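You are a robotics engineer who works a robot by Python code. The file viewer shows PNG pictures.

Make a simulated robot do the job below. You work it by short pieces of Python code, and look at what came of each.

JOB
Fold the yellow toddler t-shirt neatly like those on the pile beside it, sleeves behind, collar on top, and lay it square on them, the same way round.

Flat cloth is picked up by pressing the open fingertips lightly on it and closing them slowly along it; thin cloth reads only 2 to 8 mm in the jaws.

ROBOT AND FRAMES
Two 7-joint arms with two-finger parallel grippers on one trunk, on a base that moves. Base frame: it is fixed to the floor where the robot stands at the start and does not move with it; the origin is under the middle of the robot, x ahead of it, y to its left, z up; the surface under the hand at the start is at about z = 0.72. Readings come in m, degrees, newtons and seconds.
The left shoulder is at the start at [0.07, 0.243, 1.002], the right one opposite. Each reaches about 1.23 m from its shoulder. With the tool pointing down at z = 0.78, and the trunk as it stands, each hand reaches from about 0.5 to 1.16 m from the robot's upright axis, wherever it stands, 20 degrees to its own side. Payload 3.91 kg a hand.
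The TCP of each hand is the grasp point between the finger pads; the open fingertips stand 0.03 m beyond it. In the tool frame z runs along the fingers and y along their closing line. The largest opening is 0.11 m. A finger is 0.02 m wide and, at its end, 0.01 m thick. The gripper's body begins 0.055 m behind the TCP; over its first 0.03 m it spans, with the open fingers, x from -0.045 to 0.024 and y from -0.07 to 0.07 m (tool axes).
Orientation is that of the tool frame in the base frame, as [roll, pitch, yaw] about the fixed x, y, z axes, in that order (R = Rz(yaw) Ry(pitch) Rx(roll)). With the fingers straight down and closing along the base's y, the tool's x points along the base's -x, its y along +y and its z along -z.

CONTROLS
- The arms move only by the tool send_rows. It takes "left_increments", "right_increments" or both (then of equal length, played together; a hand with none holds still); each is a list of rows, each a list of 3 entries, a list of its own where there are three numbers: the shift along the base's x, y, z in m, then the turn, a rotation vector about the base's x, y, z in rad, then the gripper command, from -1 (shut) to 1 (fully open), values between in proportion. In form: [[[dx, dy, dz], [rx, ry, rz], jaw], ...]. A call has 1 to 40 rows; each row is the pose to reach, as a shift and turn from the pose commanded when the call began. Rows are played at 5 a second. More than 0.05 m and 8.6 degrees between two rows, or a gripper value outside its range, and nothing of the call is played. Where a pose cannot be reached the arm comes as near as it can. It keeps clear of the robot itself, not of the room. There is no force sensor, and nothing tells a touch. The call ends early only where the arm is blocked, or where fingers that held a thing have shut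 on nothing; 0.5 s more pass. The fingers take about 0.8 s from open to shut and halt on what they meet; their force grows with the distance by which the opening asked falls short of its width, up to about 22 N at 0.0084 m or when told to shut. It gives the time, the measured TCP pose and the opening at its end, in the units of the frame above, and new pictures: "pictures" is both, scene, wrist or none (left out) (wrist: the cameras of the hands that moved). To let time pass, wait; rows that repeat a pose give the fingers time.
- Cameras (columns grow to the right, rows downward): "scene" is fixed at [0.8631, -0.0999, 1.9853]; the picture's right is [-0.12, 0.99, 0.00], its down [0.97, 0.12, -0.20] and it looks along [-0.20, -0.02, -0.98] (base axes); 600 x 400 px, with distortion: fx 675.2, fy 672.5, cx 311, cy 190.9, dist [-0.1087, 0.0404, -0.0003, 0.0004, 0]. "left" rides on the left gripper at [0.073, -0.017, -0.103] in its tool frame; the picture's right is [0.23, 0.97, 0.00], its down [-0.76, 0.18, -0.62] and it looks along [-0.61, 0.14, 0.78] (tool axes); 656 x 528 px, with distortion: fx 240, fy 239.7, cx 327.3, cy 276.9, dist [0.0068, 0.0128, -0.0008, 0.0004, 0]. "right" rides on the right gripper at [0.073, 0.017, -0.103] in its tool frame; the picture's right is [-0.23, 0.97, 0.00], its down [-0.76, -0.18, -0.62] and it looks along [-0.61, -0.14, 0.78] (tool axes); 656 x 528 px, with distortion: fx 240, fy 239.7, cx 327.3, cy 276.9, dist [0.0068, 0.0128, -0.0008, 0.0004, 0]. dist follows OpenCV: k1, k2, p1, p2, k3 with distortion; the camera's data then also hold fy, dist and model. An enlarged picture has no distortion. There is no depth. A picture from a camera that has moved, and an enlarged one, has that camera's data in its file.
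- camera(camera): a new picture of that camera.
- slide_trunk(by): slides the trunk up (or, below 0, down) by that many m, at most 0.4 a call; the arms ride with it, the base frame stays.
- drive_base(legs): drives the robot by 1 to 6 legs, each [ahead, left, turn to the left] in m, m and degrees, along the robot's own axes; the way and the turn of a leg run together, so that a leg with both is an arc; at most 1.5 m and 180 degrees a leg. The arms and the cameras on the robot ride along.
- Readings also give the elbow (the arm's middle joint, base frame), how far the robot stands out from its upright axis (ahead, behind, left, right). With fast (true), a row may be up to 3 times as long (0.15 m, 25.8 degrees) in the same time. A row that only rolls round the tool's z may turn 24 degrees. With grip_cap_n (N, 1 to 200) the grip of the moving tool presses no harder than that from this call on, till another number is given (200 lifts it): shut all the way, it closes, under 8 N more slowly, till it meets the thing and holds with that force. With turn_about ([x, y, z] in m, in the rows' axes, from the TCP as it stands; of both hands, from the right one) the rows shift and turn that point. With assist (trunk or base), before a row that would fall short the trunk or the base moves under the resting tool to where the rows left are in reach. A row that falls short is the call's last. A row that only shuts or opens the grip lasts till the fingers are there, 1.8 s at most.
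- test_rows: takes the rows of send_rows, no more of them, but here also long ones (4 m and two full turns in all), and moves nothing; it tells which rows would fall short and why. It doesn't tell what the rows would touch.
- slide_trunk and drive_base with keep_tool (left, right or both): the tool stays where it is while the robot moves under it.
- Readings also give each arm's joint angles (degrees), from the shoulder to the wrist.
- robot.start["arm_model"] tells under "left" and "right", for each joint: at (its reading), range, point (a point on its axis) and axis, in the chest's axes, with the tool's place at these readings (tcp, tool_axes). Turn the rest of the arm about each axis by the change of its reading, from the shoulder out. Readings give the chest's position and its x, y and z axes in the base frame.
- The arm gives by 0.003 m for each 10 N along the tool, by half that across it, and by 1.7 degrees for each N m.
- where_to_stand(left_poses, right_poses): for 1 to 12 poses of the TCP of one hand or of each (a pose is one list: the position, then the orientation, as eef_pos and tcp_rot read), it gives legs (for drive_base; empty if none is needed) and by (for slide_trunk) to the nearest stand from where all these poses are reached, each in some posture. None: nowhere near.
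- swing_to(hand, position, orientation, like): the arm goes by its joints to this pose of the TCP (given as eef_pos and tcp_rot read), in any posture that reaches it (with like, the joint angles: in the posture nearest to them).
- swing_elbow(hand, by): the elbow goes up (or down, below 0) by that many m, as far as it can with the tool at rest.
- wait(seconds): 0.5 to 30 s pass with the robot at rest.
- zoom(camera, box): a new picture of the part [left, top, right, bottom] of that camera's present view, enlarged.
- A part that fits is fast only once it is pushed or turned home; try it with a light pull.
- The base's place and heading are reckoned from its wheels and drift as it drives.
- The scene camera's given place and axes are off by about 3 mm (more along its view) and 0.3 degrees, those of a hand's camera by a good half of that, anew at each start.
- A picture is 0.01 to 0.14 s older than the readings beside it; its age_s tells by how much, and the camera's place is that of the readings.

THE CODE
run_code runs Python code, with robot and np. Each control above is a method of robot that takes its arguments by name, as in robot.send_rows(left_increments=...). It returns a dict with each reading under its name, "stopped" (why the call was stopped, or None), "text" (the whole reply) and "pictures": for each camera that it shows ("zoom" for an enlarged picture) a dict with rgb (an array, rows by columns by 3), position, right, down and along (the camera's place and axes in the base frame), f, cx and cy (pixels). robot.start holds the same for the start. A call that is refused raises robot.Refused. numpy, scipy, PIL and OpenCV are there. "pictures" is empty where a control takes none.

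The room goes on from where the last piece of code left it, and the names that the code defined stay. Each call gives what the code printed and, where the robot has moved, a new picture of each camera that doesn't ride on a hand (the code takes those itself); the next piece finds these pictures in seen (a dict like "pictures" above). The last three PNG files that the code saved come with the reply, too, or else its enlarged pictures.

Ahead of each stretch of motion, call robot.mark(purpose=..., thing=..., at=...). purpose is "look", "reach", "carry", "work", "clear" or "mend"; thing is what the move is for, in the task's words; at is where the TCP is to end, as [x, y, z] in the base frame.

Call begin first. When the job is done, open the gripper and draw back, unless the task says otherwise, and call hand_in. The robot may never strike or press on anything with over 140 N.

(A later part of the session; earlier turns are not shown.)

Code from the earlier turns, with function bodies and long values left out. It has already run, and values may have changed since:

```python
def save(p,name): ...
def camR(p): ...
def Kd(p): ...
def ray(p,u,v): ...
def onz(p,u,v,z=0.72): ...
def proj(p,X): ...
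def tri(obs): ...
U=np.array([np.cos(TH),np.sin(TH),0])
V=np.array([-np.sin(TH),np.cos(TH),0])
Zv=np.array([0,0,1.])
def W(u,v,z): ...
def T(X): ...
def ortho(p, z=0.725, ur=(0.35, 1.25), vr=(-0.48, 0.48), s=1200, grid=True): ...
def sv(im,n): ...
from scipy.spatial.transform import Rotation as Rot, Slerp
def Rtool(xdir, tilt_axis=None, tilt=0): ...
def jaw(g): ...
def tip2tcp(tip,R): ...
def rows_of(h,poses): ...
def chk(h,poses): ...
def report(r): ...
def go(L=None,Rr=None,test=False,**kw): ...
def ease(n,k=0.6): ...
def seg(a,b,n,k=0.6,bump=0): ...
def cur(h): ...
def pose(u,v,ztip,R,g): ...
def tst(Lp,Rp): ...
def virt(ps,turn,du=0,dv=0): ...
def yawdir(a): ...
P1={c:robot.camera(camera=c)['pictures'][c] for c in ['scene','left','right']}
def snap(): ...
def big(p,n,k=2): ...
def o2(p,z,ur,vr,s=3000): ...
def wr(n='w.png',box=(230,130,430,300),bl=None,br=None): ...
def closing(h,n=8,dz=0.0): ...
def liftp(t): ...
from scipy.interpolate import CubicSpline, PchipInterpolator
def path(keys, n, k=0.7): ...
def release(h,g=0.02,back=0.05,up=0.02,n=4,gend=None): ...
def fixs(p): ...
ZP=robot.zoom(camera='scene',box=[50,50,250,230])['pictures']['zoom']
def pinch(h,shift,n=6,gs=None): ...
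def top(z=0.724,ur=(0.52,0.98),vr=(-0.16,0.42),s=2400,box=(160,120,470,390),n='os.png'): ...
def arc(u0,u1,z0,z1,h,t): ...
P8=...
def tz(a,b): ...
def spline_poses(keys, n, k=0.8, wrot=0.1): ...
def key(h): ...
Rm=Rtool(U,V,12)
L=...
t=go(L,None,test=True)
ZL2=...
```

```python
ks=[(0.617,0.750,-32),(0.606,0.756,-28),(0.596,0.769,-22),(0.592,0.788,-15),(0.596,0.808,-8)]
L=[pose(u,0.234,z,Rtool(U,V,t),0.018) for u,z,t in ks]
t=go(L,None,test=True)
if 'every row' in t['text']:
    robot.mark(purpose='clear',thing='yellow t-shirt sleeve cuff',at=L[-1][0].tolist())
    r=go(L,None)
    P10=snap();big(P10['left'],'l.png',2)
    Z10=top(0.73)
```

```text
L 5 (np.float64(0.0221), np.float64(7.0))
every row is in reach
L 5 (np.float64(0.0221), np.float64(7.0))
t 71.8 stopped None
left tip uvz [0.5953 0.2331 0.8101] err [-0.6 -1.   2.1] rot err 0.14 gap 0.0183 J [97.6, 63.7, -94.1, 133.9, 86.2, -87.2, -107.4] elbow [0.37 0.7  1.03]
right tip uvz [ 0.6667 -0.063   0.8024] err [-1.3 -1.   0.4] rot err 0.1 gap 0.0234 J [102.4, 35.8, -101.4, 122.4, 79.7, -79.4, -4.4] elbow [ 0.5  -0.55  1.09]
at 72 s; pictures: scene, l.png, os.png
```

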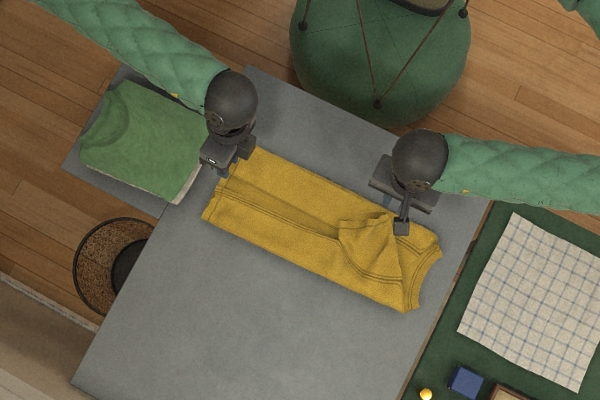

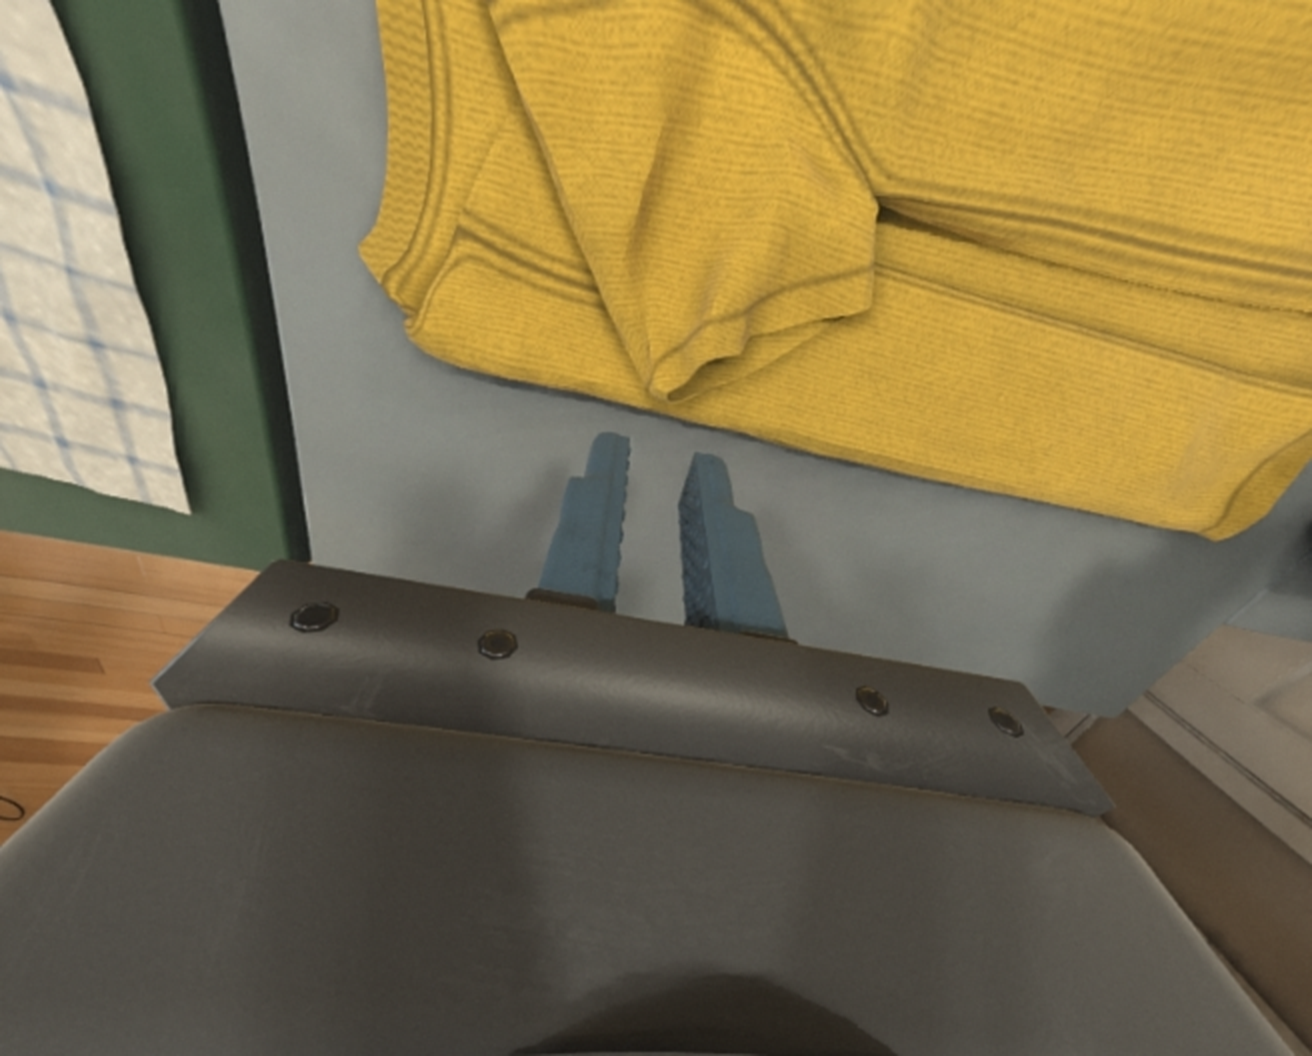

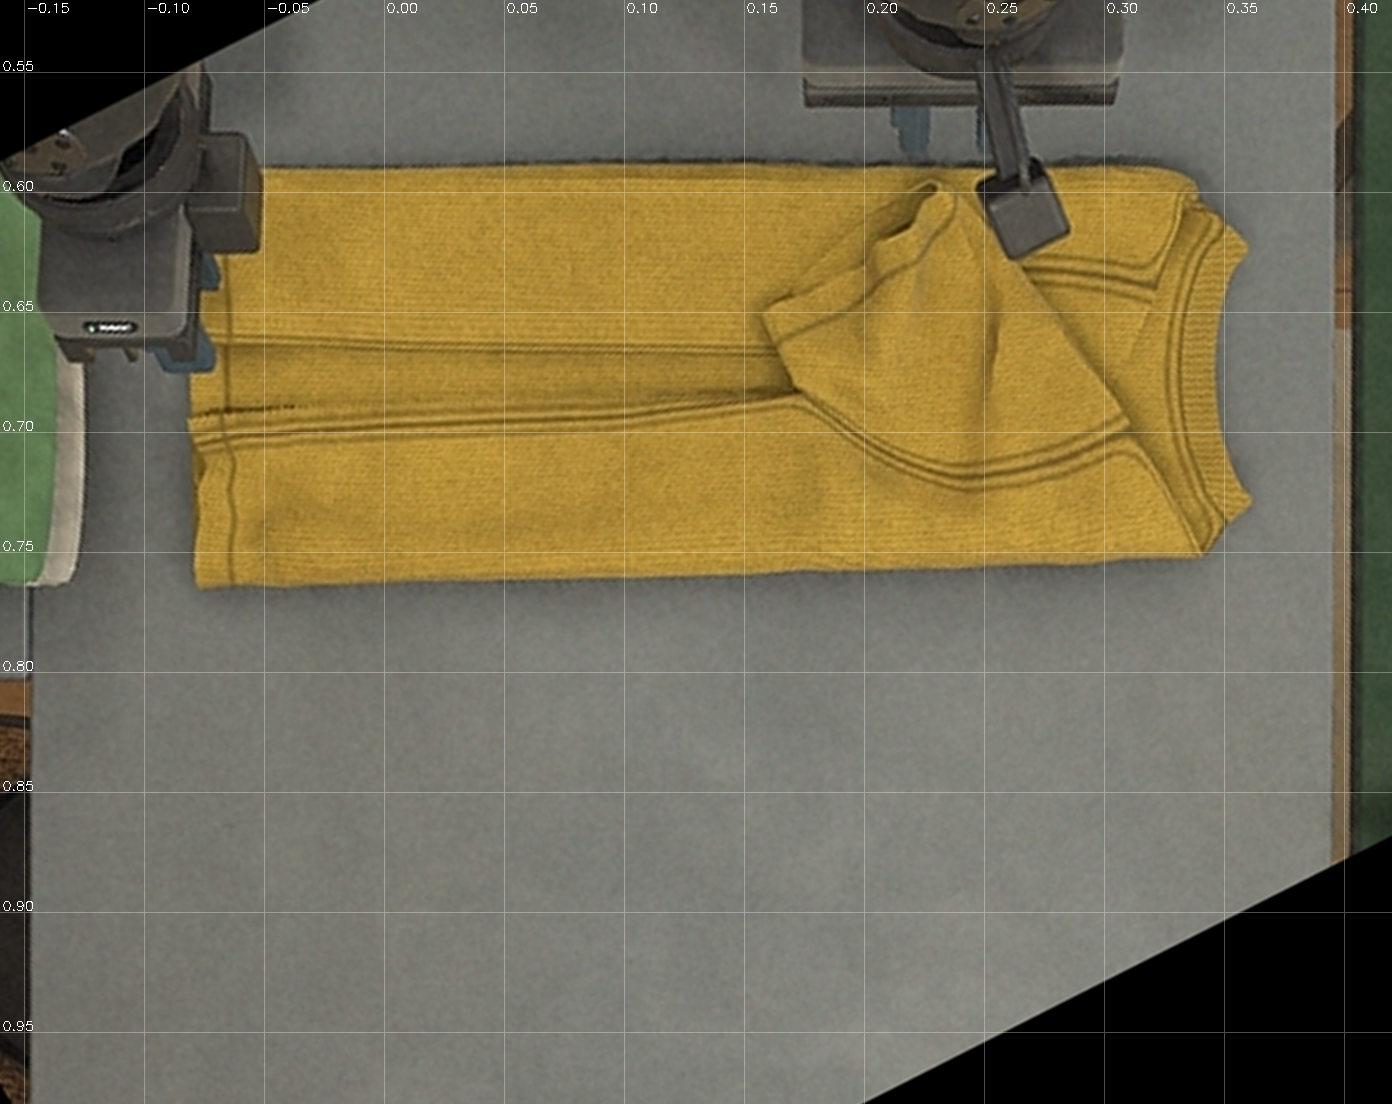

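```python
def seq(uL,uR,xL,xR,tend,splay=0):
    ks=[(-0.06,0.80,0),(-0.06,0.722,0),(0.0,0.86,-5),(0.13,0.92,-15),(0.26,0.86,tend*0.8),(0.31,0.755,tend),(0.36,0.80,tend*0.7)]
    def RR_(x,t,s): return Rot.from_rotvec(U*np.radians(t))*Rot.from_rotvec(V*np.radians(s))*Rtool(x)
    sL=splay if uL>uR else -splay
    return [pose(uL,v,z,RR_(xL,t,sL),0.03) for v,z,t in ks],[pose(uR,v,z,RR_(xR,t,-sL),0.03) for v,z,t in ks]
for tend in [-20,-30,-38]:
    print(tend,'Lfar',tst(*seq(0.748,0.607,U,-U,tend))[:400])
    a,b=seq(0.748,0.607,U,-U,tend);print('   alone L',tst(a,None)[:200]);print('   alone R',tst(None,b)[:300])
```

```text
-20 Lfar every row is in reach
   alone L every row is in reach
   alone R right hand would fall short: row 4, 5, 6, 7 (row 4: the arm would meet the other arm; short by 0.025 m and 2.0 degrees; the last pose is in reach with the trunk moved by -0.2 m; with assist the robot looks for a place from which the rows are in reach)
-30 Lfar every row is in reach
   alone L every row is in reach
   alone R right hand would fall short: row 4, 5, 6, 7 (row 4: the arm would meet the other arm; short by 0.025 m and 2.0 degrees; the last pose is in reach with the trunk moved by -0.2 m; with assist the robot looks for a place from which the rows are in reach)
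-38 Lfar every row is in reach
   alone L every row is in reach
   alone R right hand would fall short: row 4, 5, 6, 7 (row 4: the arm would meet the other arm; short by 0.025 m and 2.0 degrees; the last pose is in reach with the trunk moved by -0.2 m; with assist the robot looks for a place from which the rows are in reach)
at 72 s; pictures: scene
```

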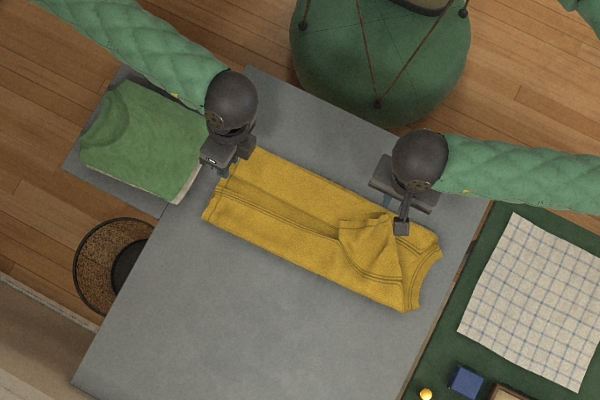

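```python
RLh=Rtool(U);RRh=Rtool(-U)
L=spline_poses([key('left'),((0.70,0.13,0.815),RLh,0.03),((0.748,-0.02,0.795),RLh,0.036),((0.750,-0.052,0.76),RLh,0.036),((0.750,-0.054,0.7198),RLh,0.036)],18,0.8,0.1)
Rr=spline_poses([key('right'),((0.615,-0.058,0.795),Rtool(yawdir(-150)),0.034),((0.607,-0.057,0.775),RRh,0.036),((0.607,-0.057,0.7203),RRh,0.036)],18,0.3,0.15)
t=go(L,Rr,test=True)
if 'every row' in t['text']:
    robot.mark(purpose='reach',thing='yellow t-shirt hem',at=Rr[-1][0].tolist())
    r=go(L,Rr);wr()
```

```text
L 18 (np.float64(0.0345), np.float64(1.58))
R 18 (np.float64(0.0165), np.float64(7.25))
every row is in reach
L 18 (np.float64(0.0345), np.float64(1.58))
R 18 (np.float64(0.0165), np.float64(7.25))
t 75.9 stopped None
left tip uvz [ 0.7487 -0.0565  0.7242] err [-1.2 -2.4  4.4] rot err 0.24 gap 0.0363 J [91.5, 25.7, -97.0, 100.3, 89.8, -83.1, -103.2] elbow [0.59 0.42 1.01]
right tip uvz [ 0.6054 -0.0589  0.7242] err [-1.6 -1.8  3.9] rot err 0.14 gap 0.0343 J [96.3, 34.7, -102.9, 122.0, 88.9, -79.5, 84.6] elbow [ 0.51 -0.54  1.04]
at 76 s; pictures: scene, w.png
```

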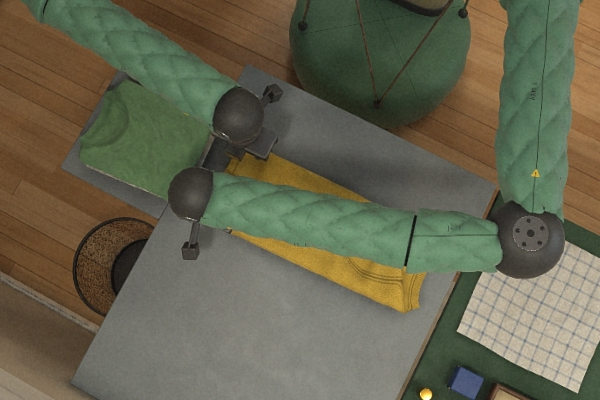

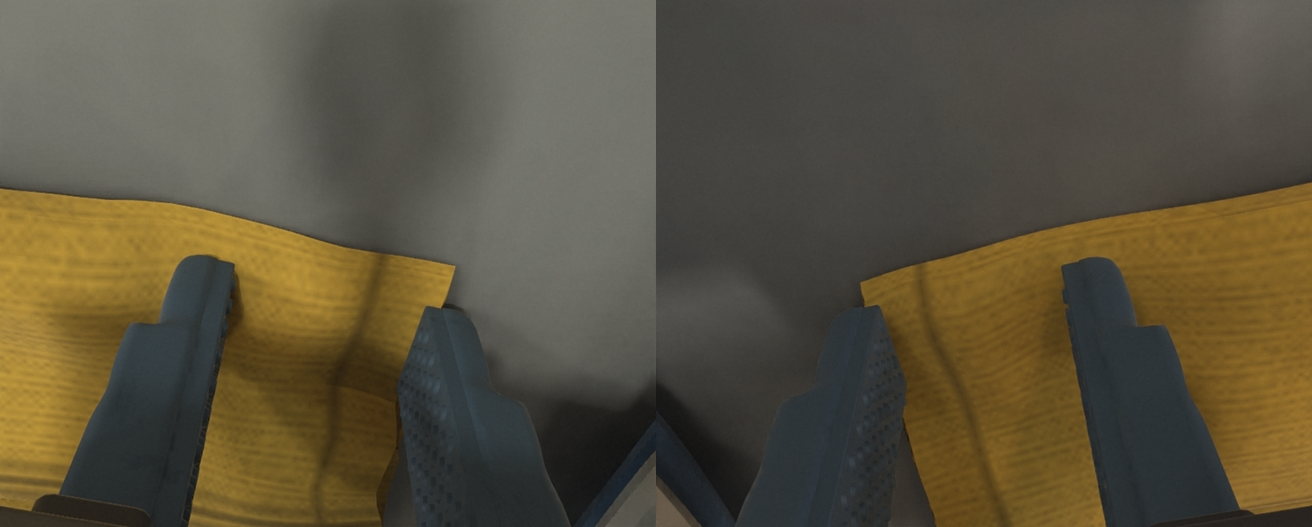

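```python
def pinch2(h,shift,n=6):
    p,R,g=cur(h)
    gs=list(np.linspace(g,0.014,n)[1:])+[0]
    fr=[(g-max(x,0.006))/(g-0.006) for x in gs]
    return [(p+np.array(shift)*f,R,x) for f,x in zip(fr,[g]+gs[:-1])]+[(p+np.array(shift),R,0)]
r=go(pinch2('left',0.009*V),pinch2('right',0.009*V));wr()
```

```text
L 7 (np.float64(0.0024), 0)
R 7 (np.float64(0.0024), 0)
t 82.8 stopped None
left tip uvz [ 0.7491 -0.0476  0.7241] err [-0.9 -2.5  4.3] rot err 0.22 gap 0.0039 J [91.4, 26.6, -96.9, 100.8, 89.6, -83.2, -103.5] elbow [0.59 0.43 1.01]
right tip uvz [ 0.6059 -0.0503  0.7243] err [-1.3 -2.3  4. ] rot err 0.51 gap 0.007 J [96.2, 33.8, -102.7, 121.8, 88.5, -79.4, 85.2] elbow [ 0.52 -0.53  1.04]
at 83 s; pictures: scene, w.png
```

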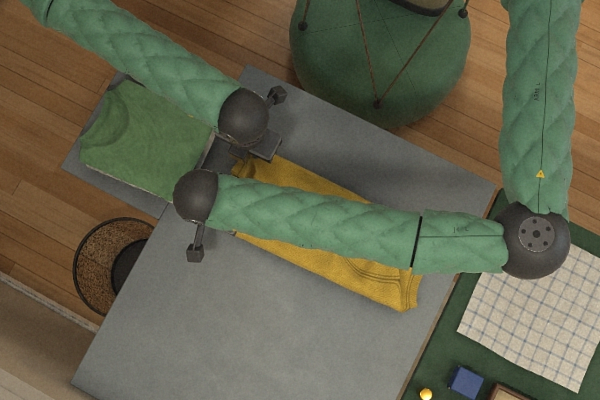

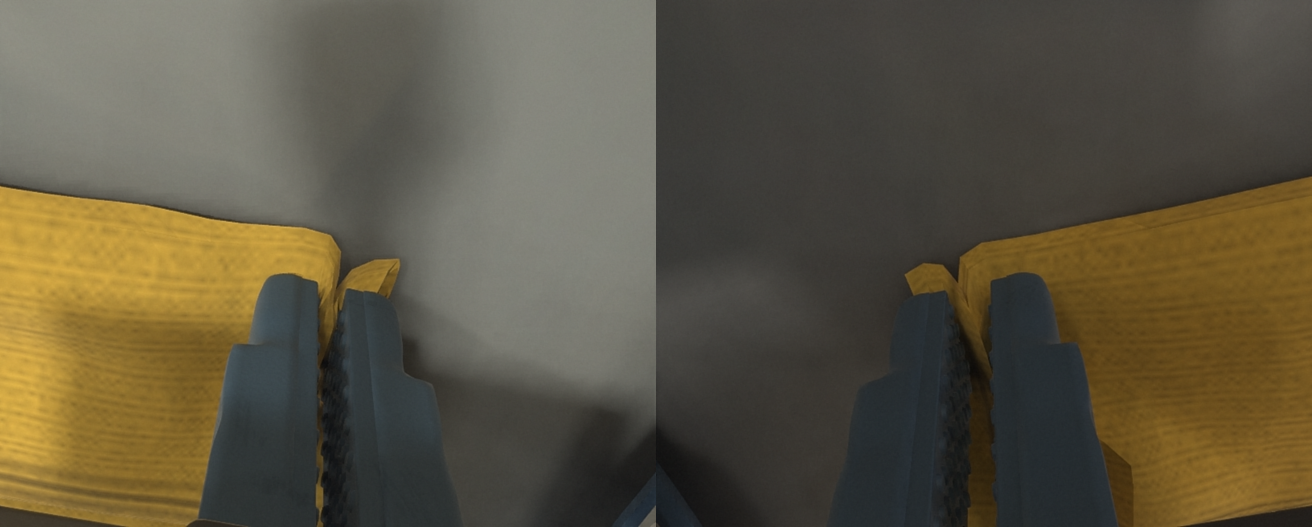

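```python
n=22;ts=ease(n,0.6)
L=[];Rr=[]
for t in ts:
    tl=-38*min(1,max(0,(t-0.12)/0.72))
    v,z=arc(-0.046,0.292,0.723,0.757,0.142,t)
    L.append(pose(0.750-0.005*t,v+0.001,z,Rtool(U,U,tl),0));Rr.append(pose(0.607-0.003*t,v-0.001,z,Rtool(-U,U,tl),0))
t=go(L,Rr,test=True)
if 'every row' in t['text']:
    robot.mark(purpose='work',thing='yellow t-shirt hem',at=Rr[-1][0].tolist())
    r=go(L,Rr)
    Z11=top(0.735);P11=snap();big(P11['left'],'l.png',1.5);big(P11['right'],'r.png',1.5)
```

```text
L 22 (np.float64(0.0341), np.float64(3.21))
R 22 (np.float64(0.0341), np.float64(3.21))
every row is in reach
L 22 (np.float64(0.0341), np.float64(3.21))
R 22 (np.float64(0.0341), np.float64(3.21))
t 88.4 stopped None
left tip uvz [0.744  0.2924 0.7589] err [-0.9 -0.5  1.9] rot err 0.3 gap 0.0039 J [77.2, 68.1, -80.8, 106.4, 115.4, -65.3, -147.3] elbow [0.33 0.72 0.96]
right tip uvz [0.603 0.29  0.758] err [-1.  -1.1  1.1] rot err 0.17 gap 0.0062 J [106.7, -20.7, -113.3, 78.1, 111.7, -103.5, 88.3] elbow [ 0.55 -0.04  1.13]
at 89 s; pictures: scene, os.png, l.png, r.png
```

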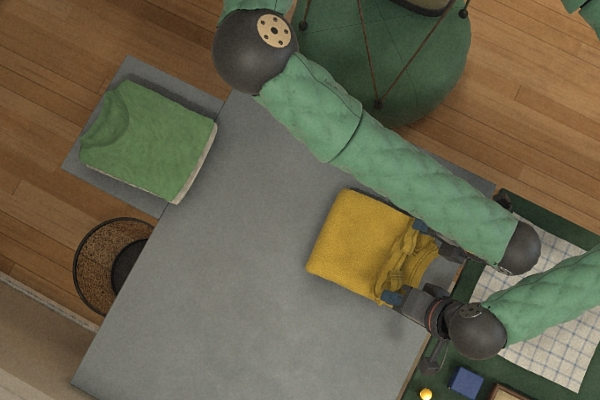

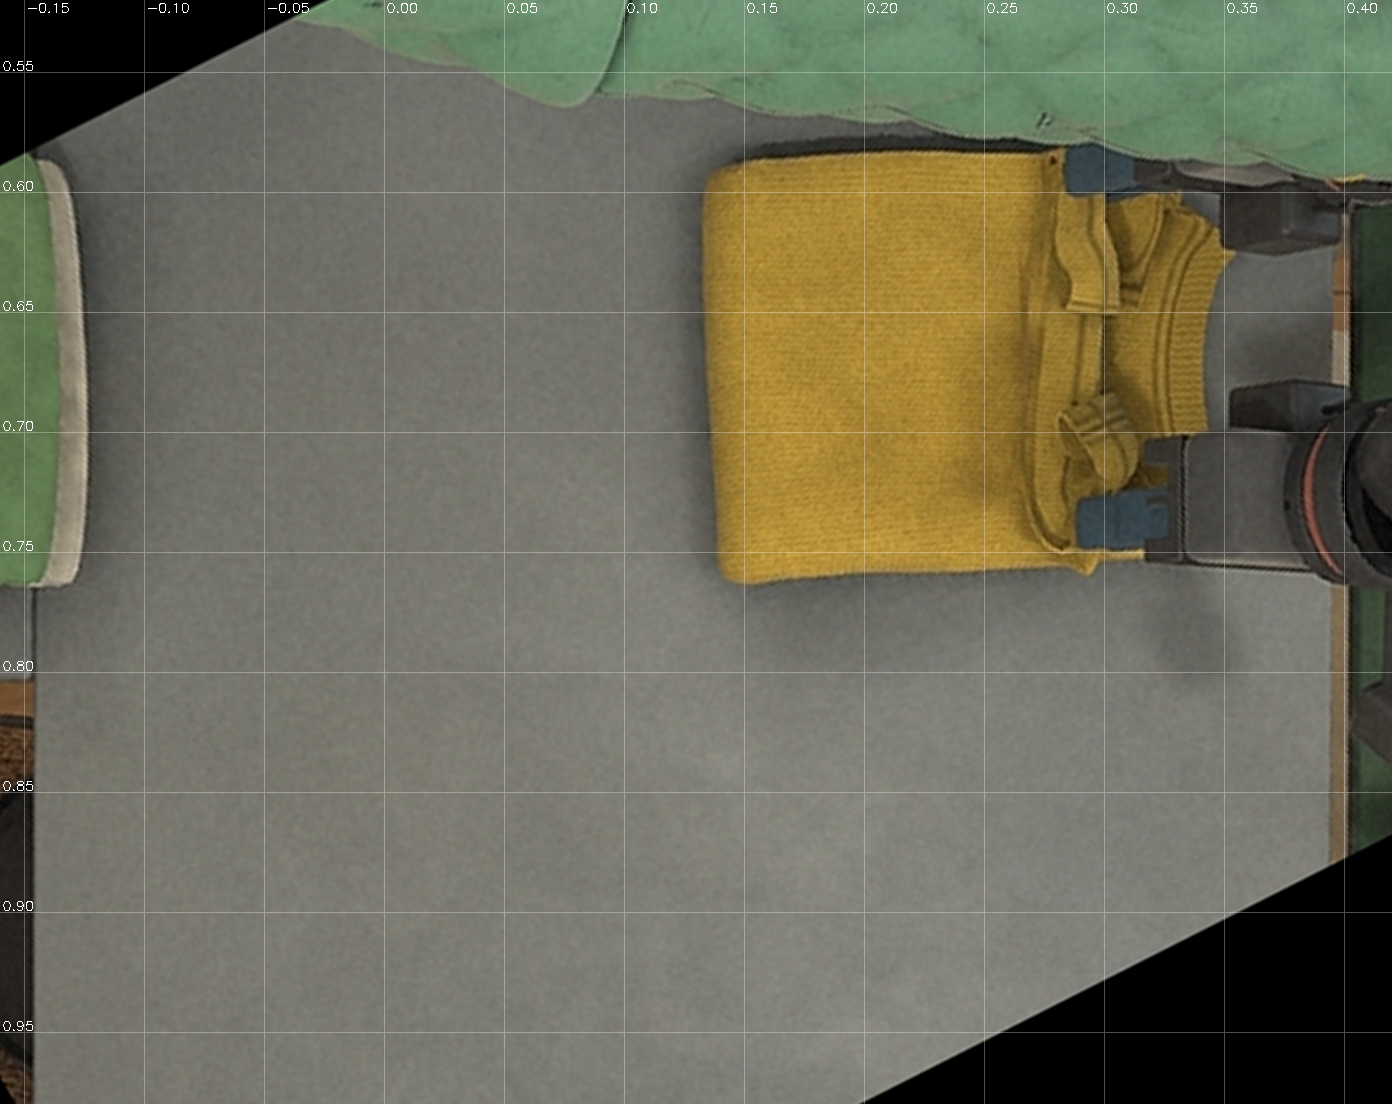

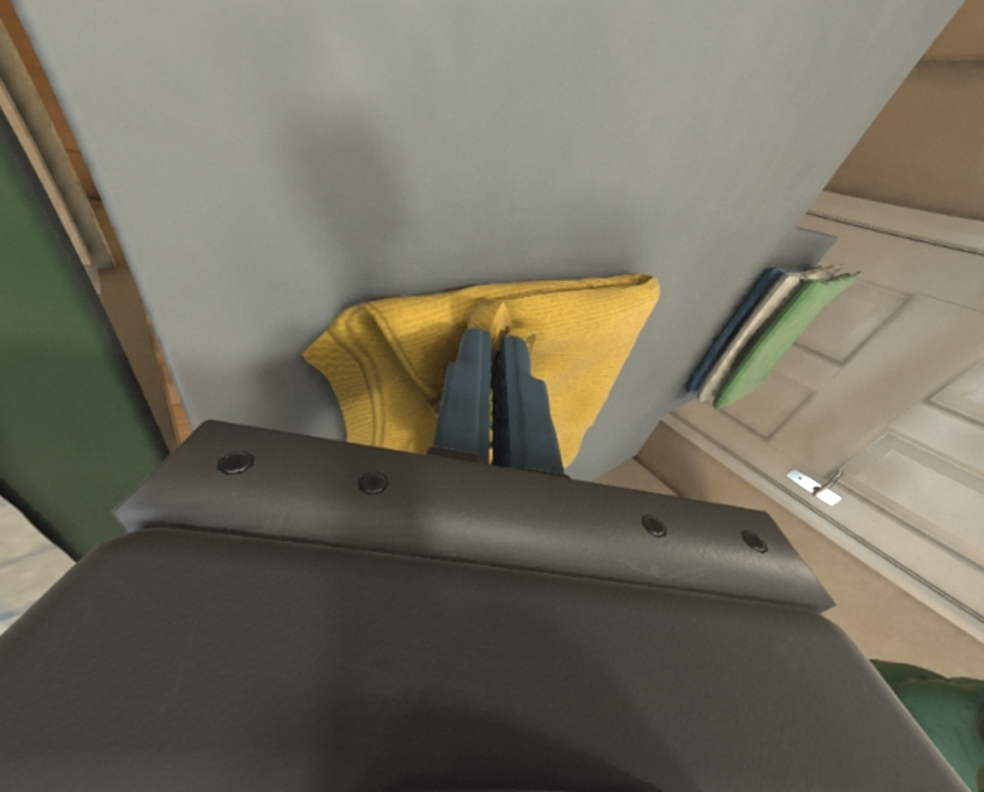

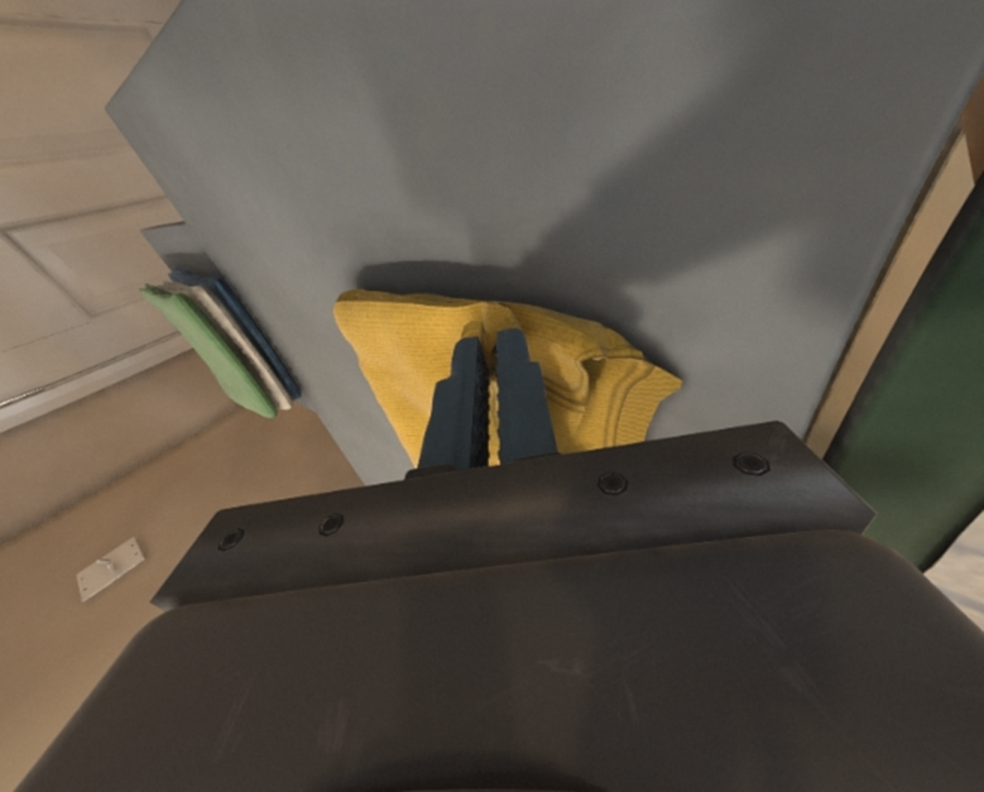

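```python
ks=[(0.001,0.002,-38,0.026),(0.013,0.003,-38,0.026),(0.028,0.006,-38,0.026),(0.043,0.012,-36,0.026),(0.056,0.024,-32,0.026),(0.063,0.042,-26,0.026),(0.064,0.062,-19,0.026)]
L=[pose(0.745,0.293+dv,0.757+dz,Rtool(U,U,t),g) for dv,dz,t,g in ks]
Rr=[pose(0.604,0.291+dv,0.757+dz,Rtool(-U,U,t),g) for dv,dz,t,g in ks]
t=go(L,Rr,test=True)
if 'every row' in t['text']:
    robot.mark(purpose='clear',thing='yellow t-shirt hem',at=Rr[-1][0].tolist())
    r=go(L,Rr)
    Z12=top(0.745,(0.54,0.82),(0.08,0.42),4000,(280,160,470,340));P12=snap();big(P12['left'],'l.png',1.5);big(P12['right'],'r.png',1.5)
```

```text
L 7 (np.float64(0.0215), np.float64(7.0))
R 7 (np.float64(0.0215), np.float64(7.0))
every row is in reach
L 7 (np.float64(0.0215), np.float64(7.0))
R 7 (np.float64(0.0215), np.float64(7.0))
t 93.2 stopped None
left tip uvz [0.7429 0.3539 0.821 ] err [-2.1 -3.   1.9] rot err 0.22 gap 0.0257 J [95.2, 68.4, -92.5, 107.0, 106.6, -79.2, -140.5] elbow [0.33 0.72 1.02]
right tip uvz [0.6027 0.3524 0.8206] err [-1.4 -2.5  1.5] rot err 0.17 gap 0.0261 J [102.4, -16.5, -98.2, 78.8, 103.7, -99.8, 91.0] elbow [ 0.56 -0.08  1.11]
at 93 s; pictures: scene, os.png, l.png, r.png
```

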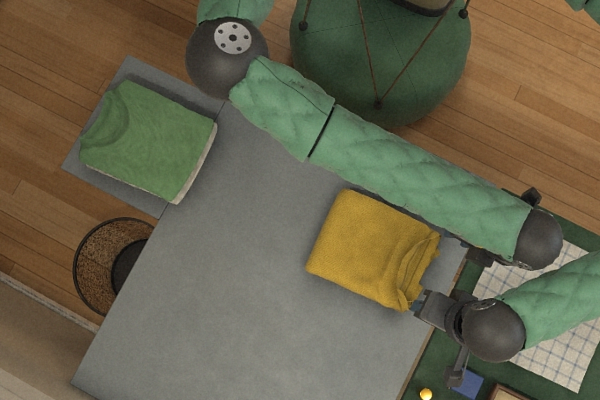

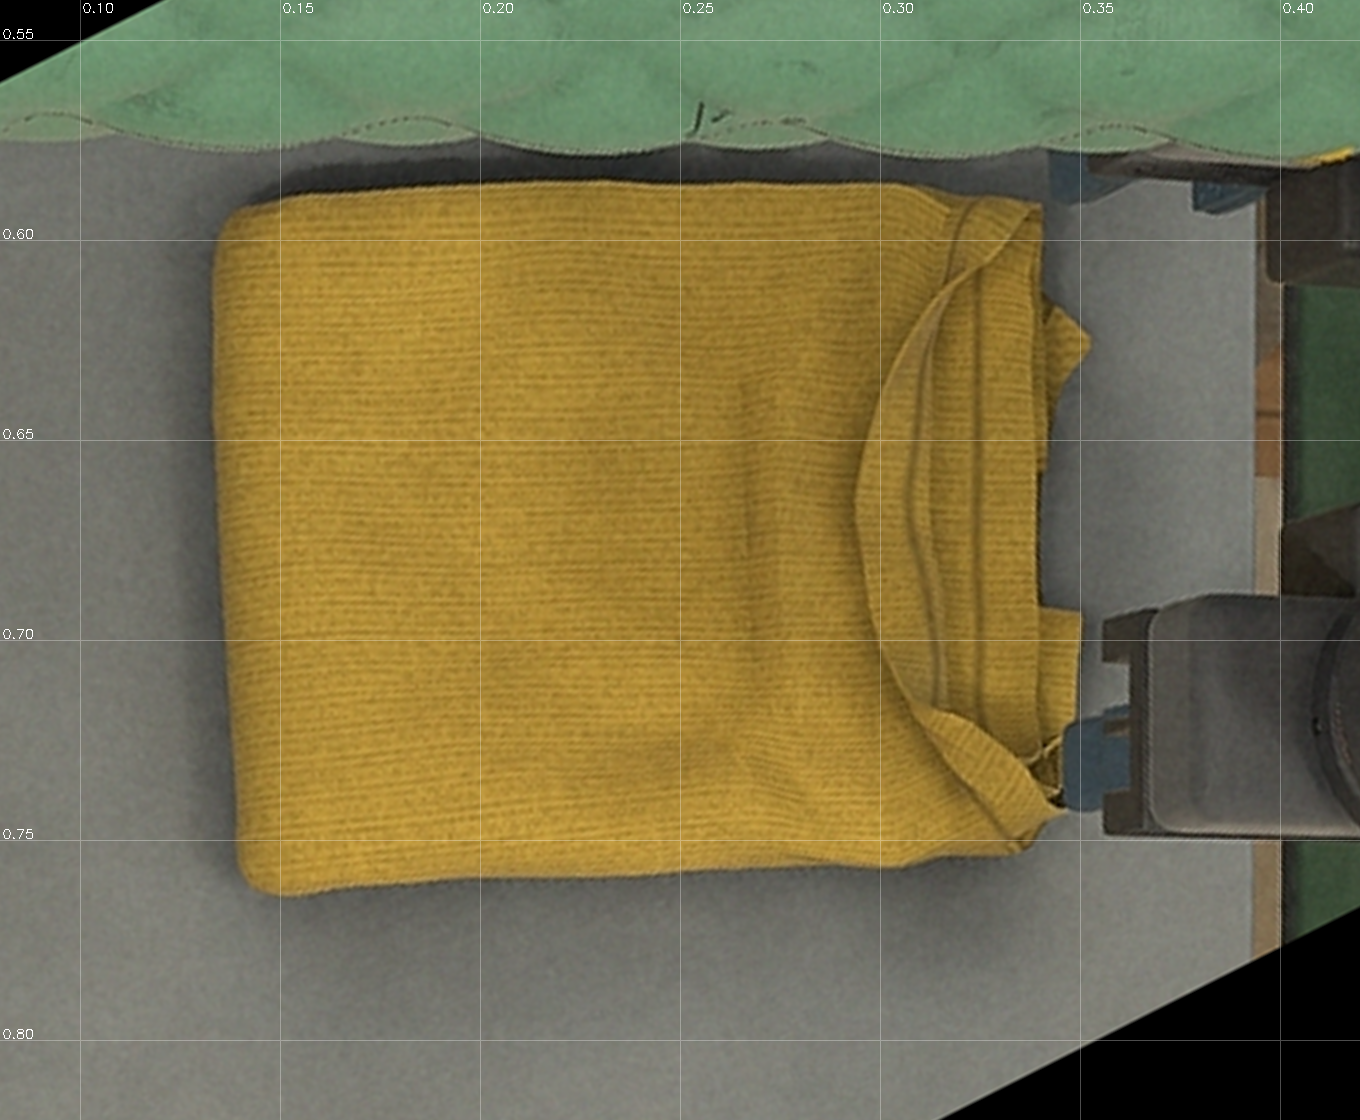

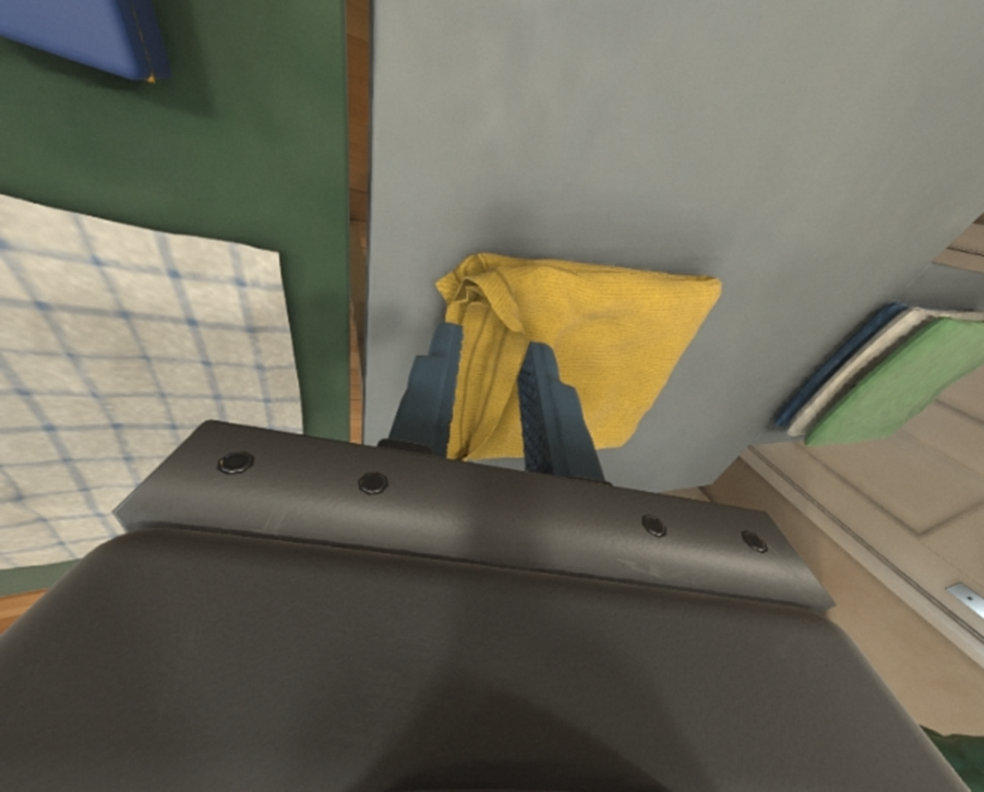

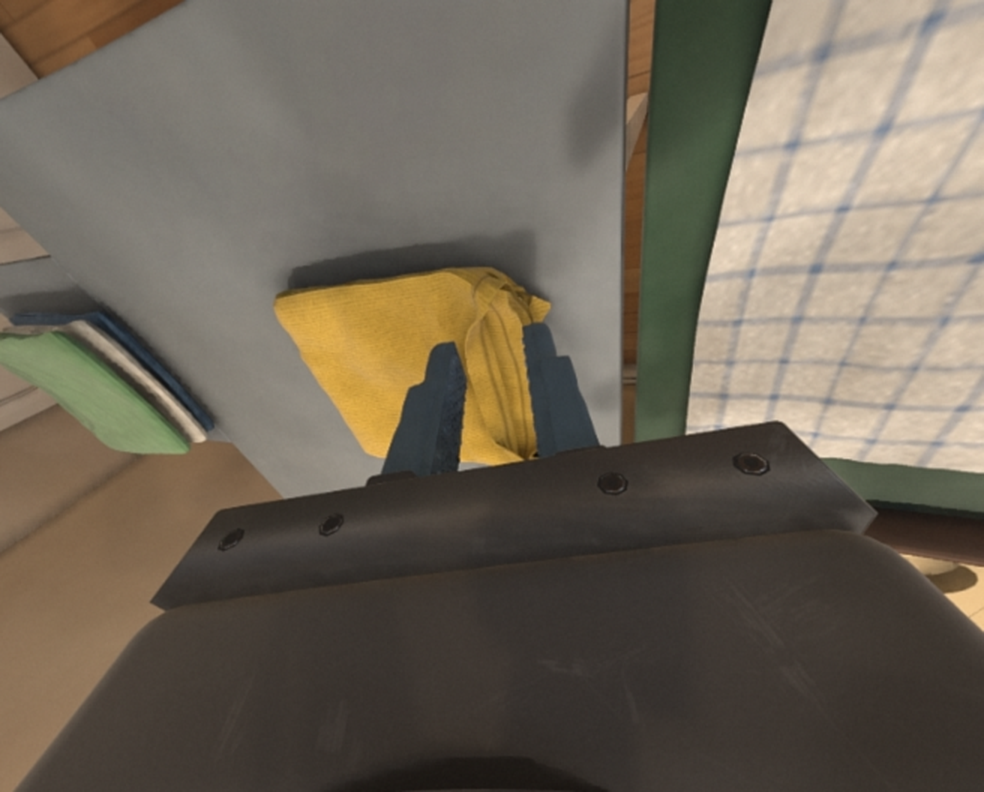

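```python
ZL3=robot.zoom(camera='left',box=[280,160,420,320])['pictures']['zoom'];big(ZL3,'zl.png',2)
ZR3=robot.zoom(camera='right',box=[250,165,390,320])['pictures']['zoom'];big(ZR3,'zr.png',2)
print(T(ZL3['position']),T(ZR3['position']))
ims=[]
for z in [0.75,0.77]:
    ims.append(np.hstack([ortho(p,z,(0.57,0.78),(0.24,0.38),3000) for p in (Z12,ZL3,ZR3)]))
sv(np.vstack(ims),'c.png')
```

```text
[0.81613644 0.41392743 0.9405    ] [0.52944056 0.41199864 0.9406    ]
at 93 s; pictures: zl.png, zr.png, c.png
```

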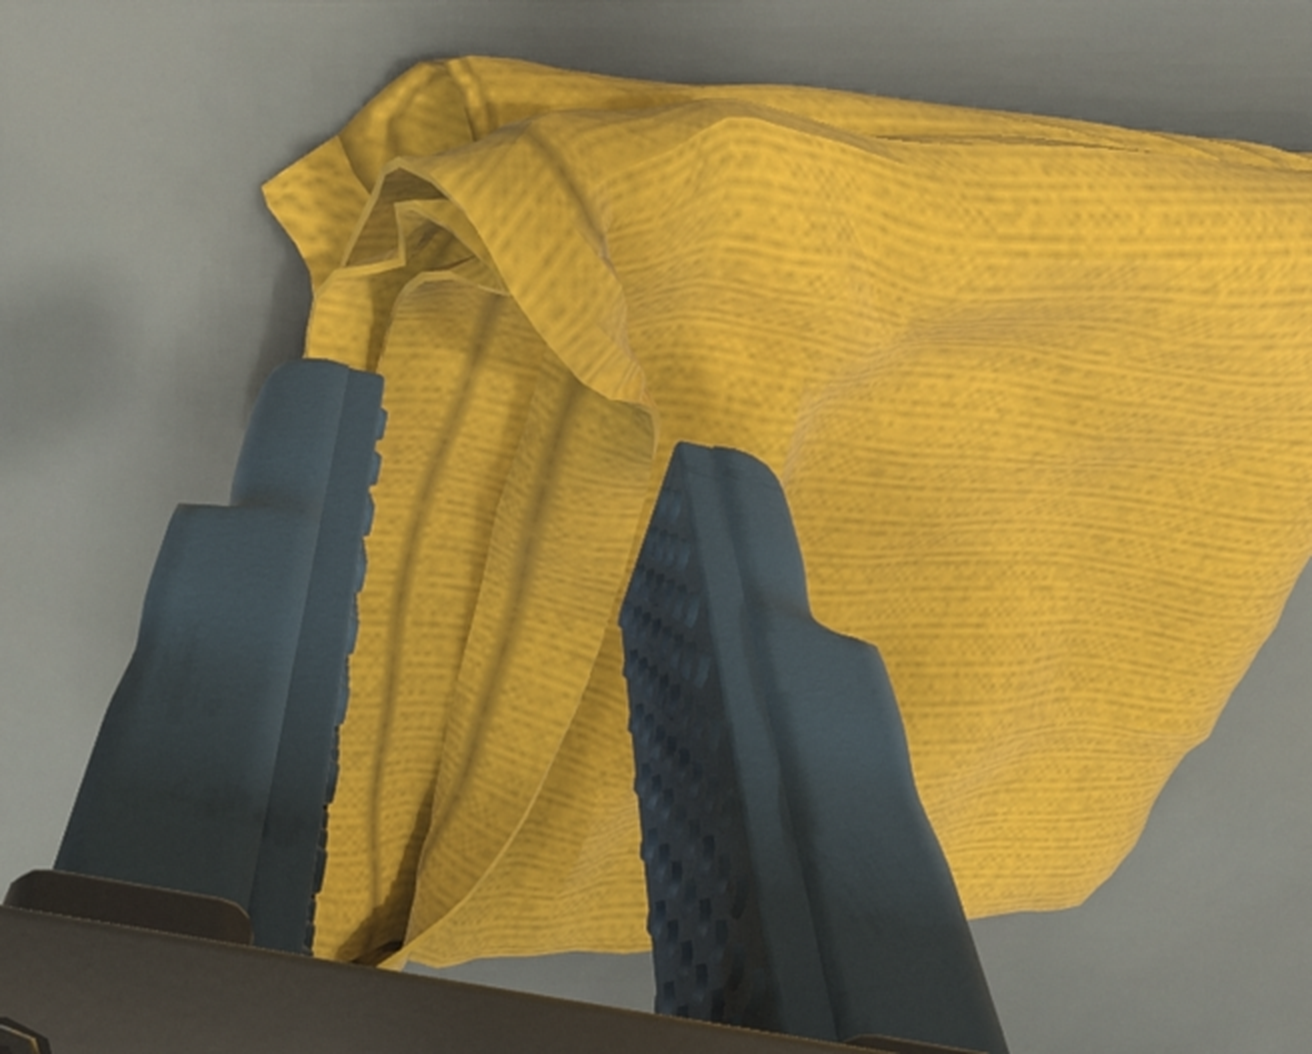

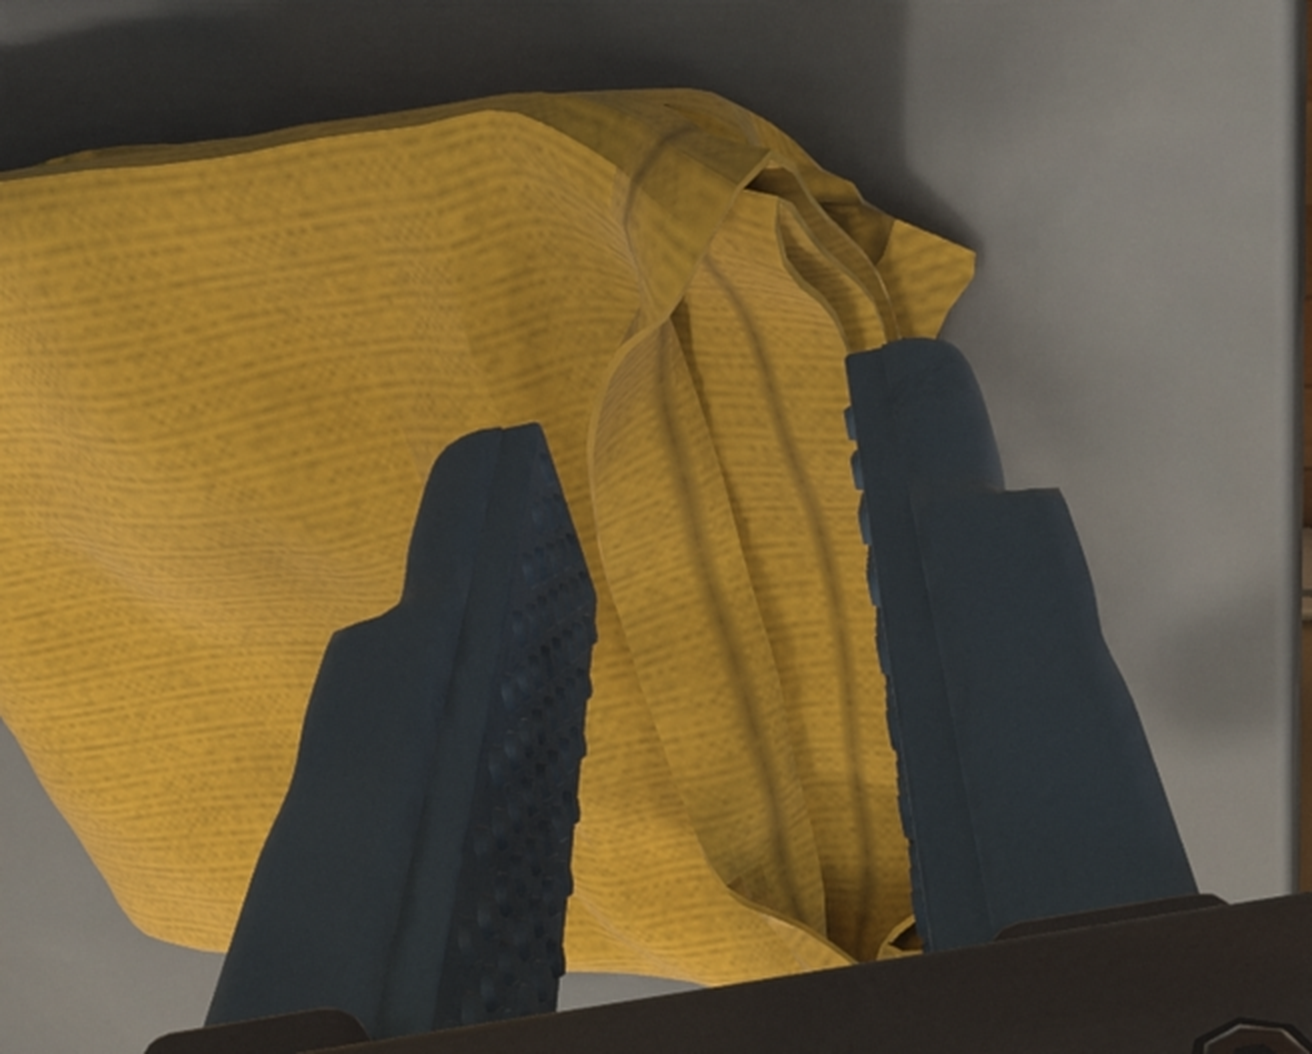

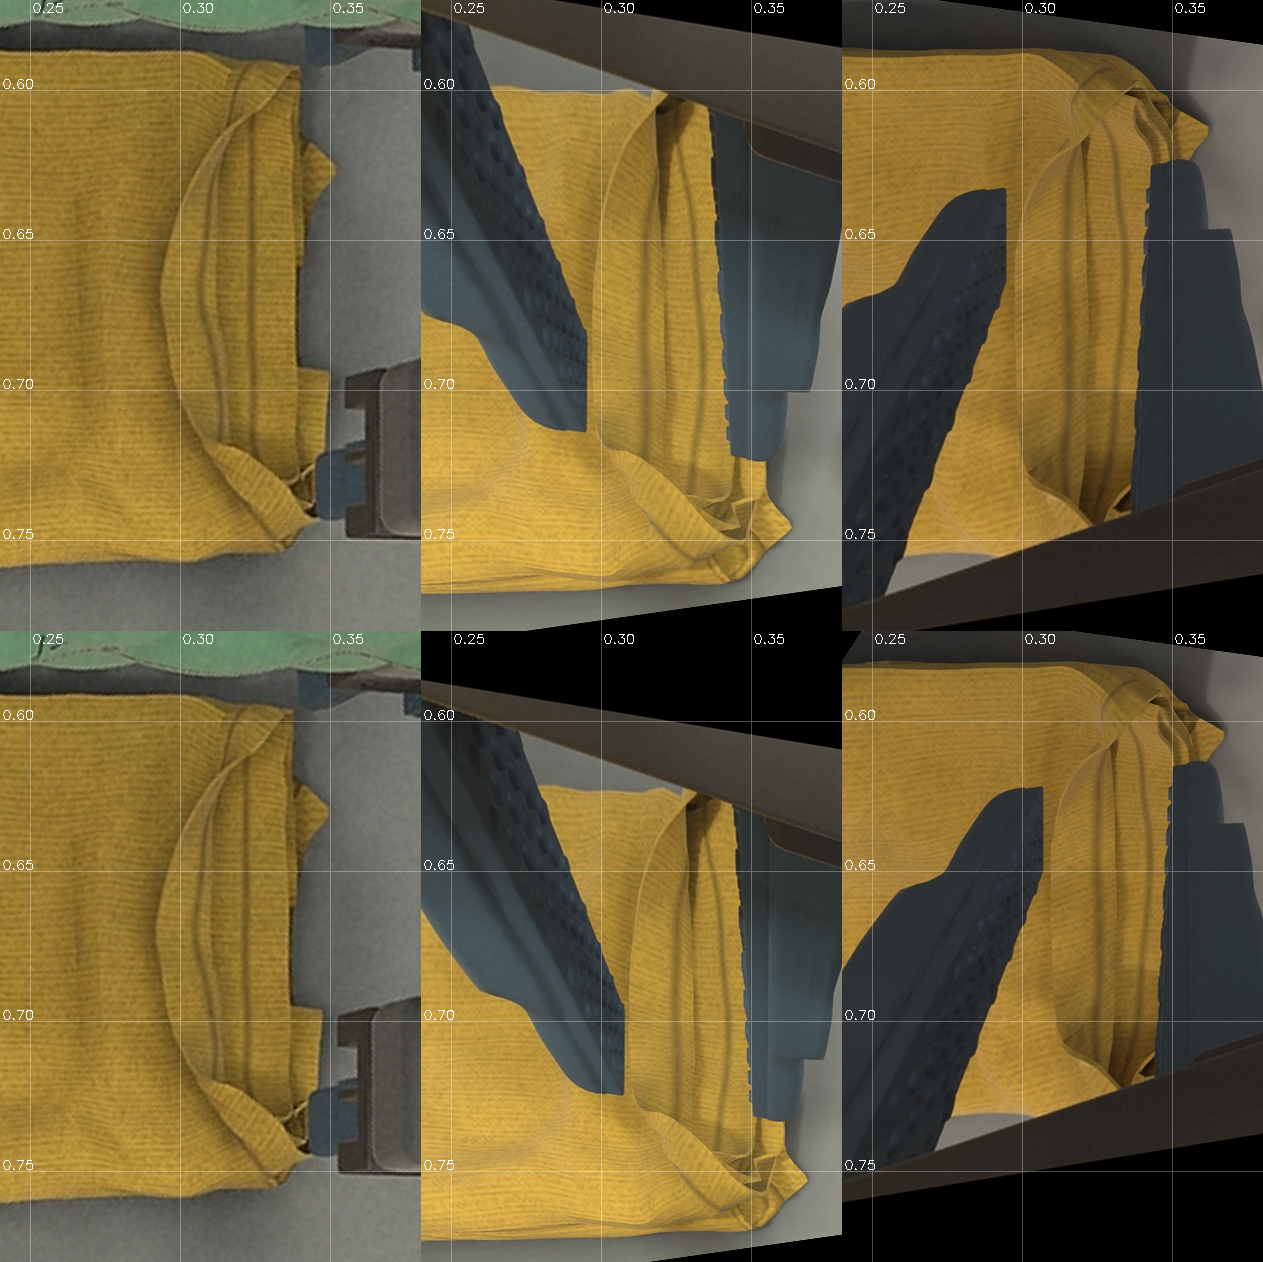

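```python
ims=[]
for z in [0.758,0.766]:
    ims.append(np.hstack([ortho(p,z,(0.56,0.80),(-0.37,-0.10),2000) for p in (fixs(ZP),P1['right'],P8['right'])]))
sv(np.vstack(ims),'c.png')
ks=[(0.15,0.79,10),(0.146,0.724,10),(0.155,0.726,25),(0.15,0.88,5),(-0.1,0.995,0),(-0.33,0.985,0),(-0.38,0.93,0),(-0.27,0.85,-22),(-0.163,0.787,-38),(-0.11,0.81,-32)]
print(tst([pose(0.749,v,z,Rtool(U,U,t),0.03) for v,z,t in ks],[pose(0.611,v,z,Rtool(-U,U,t),0.03) for v,z,t in ks]))
```

```text
every row is in reach
at 93 s; pictures: scene, c.png
```

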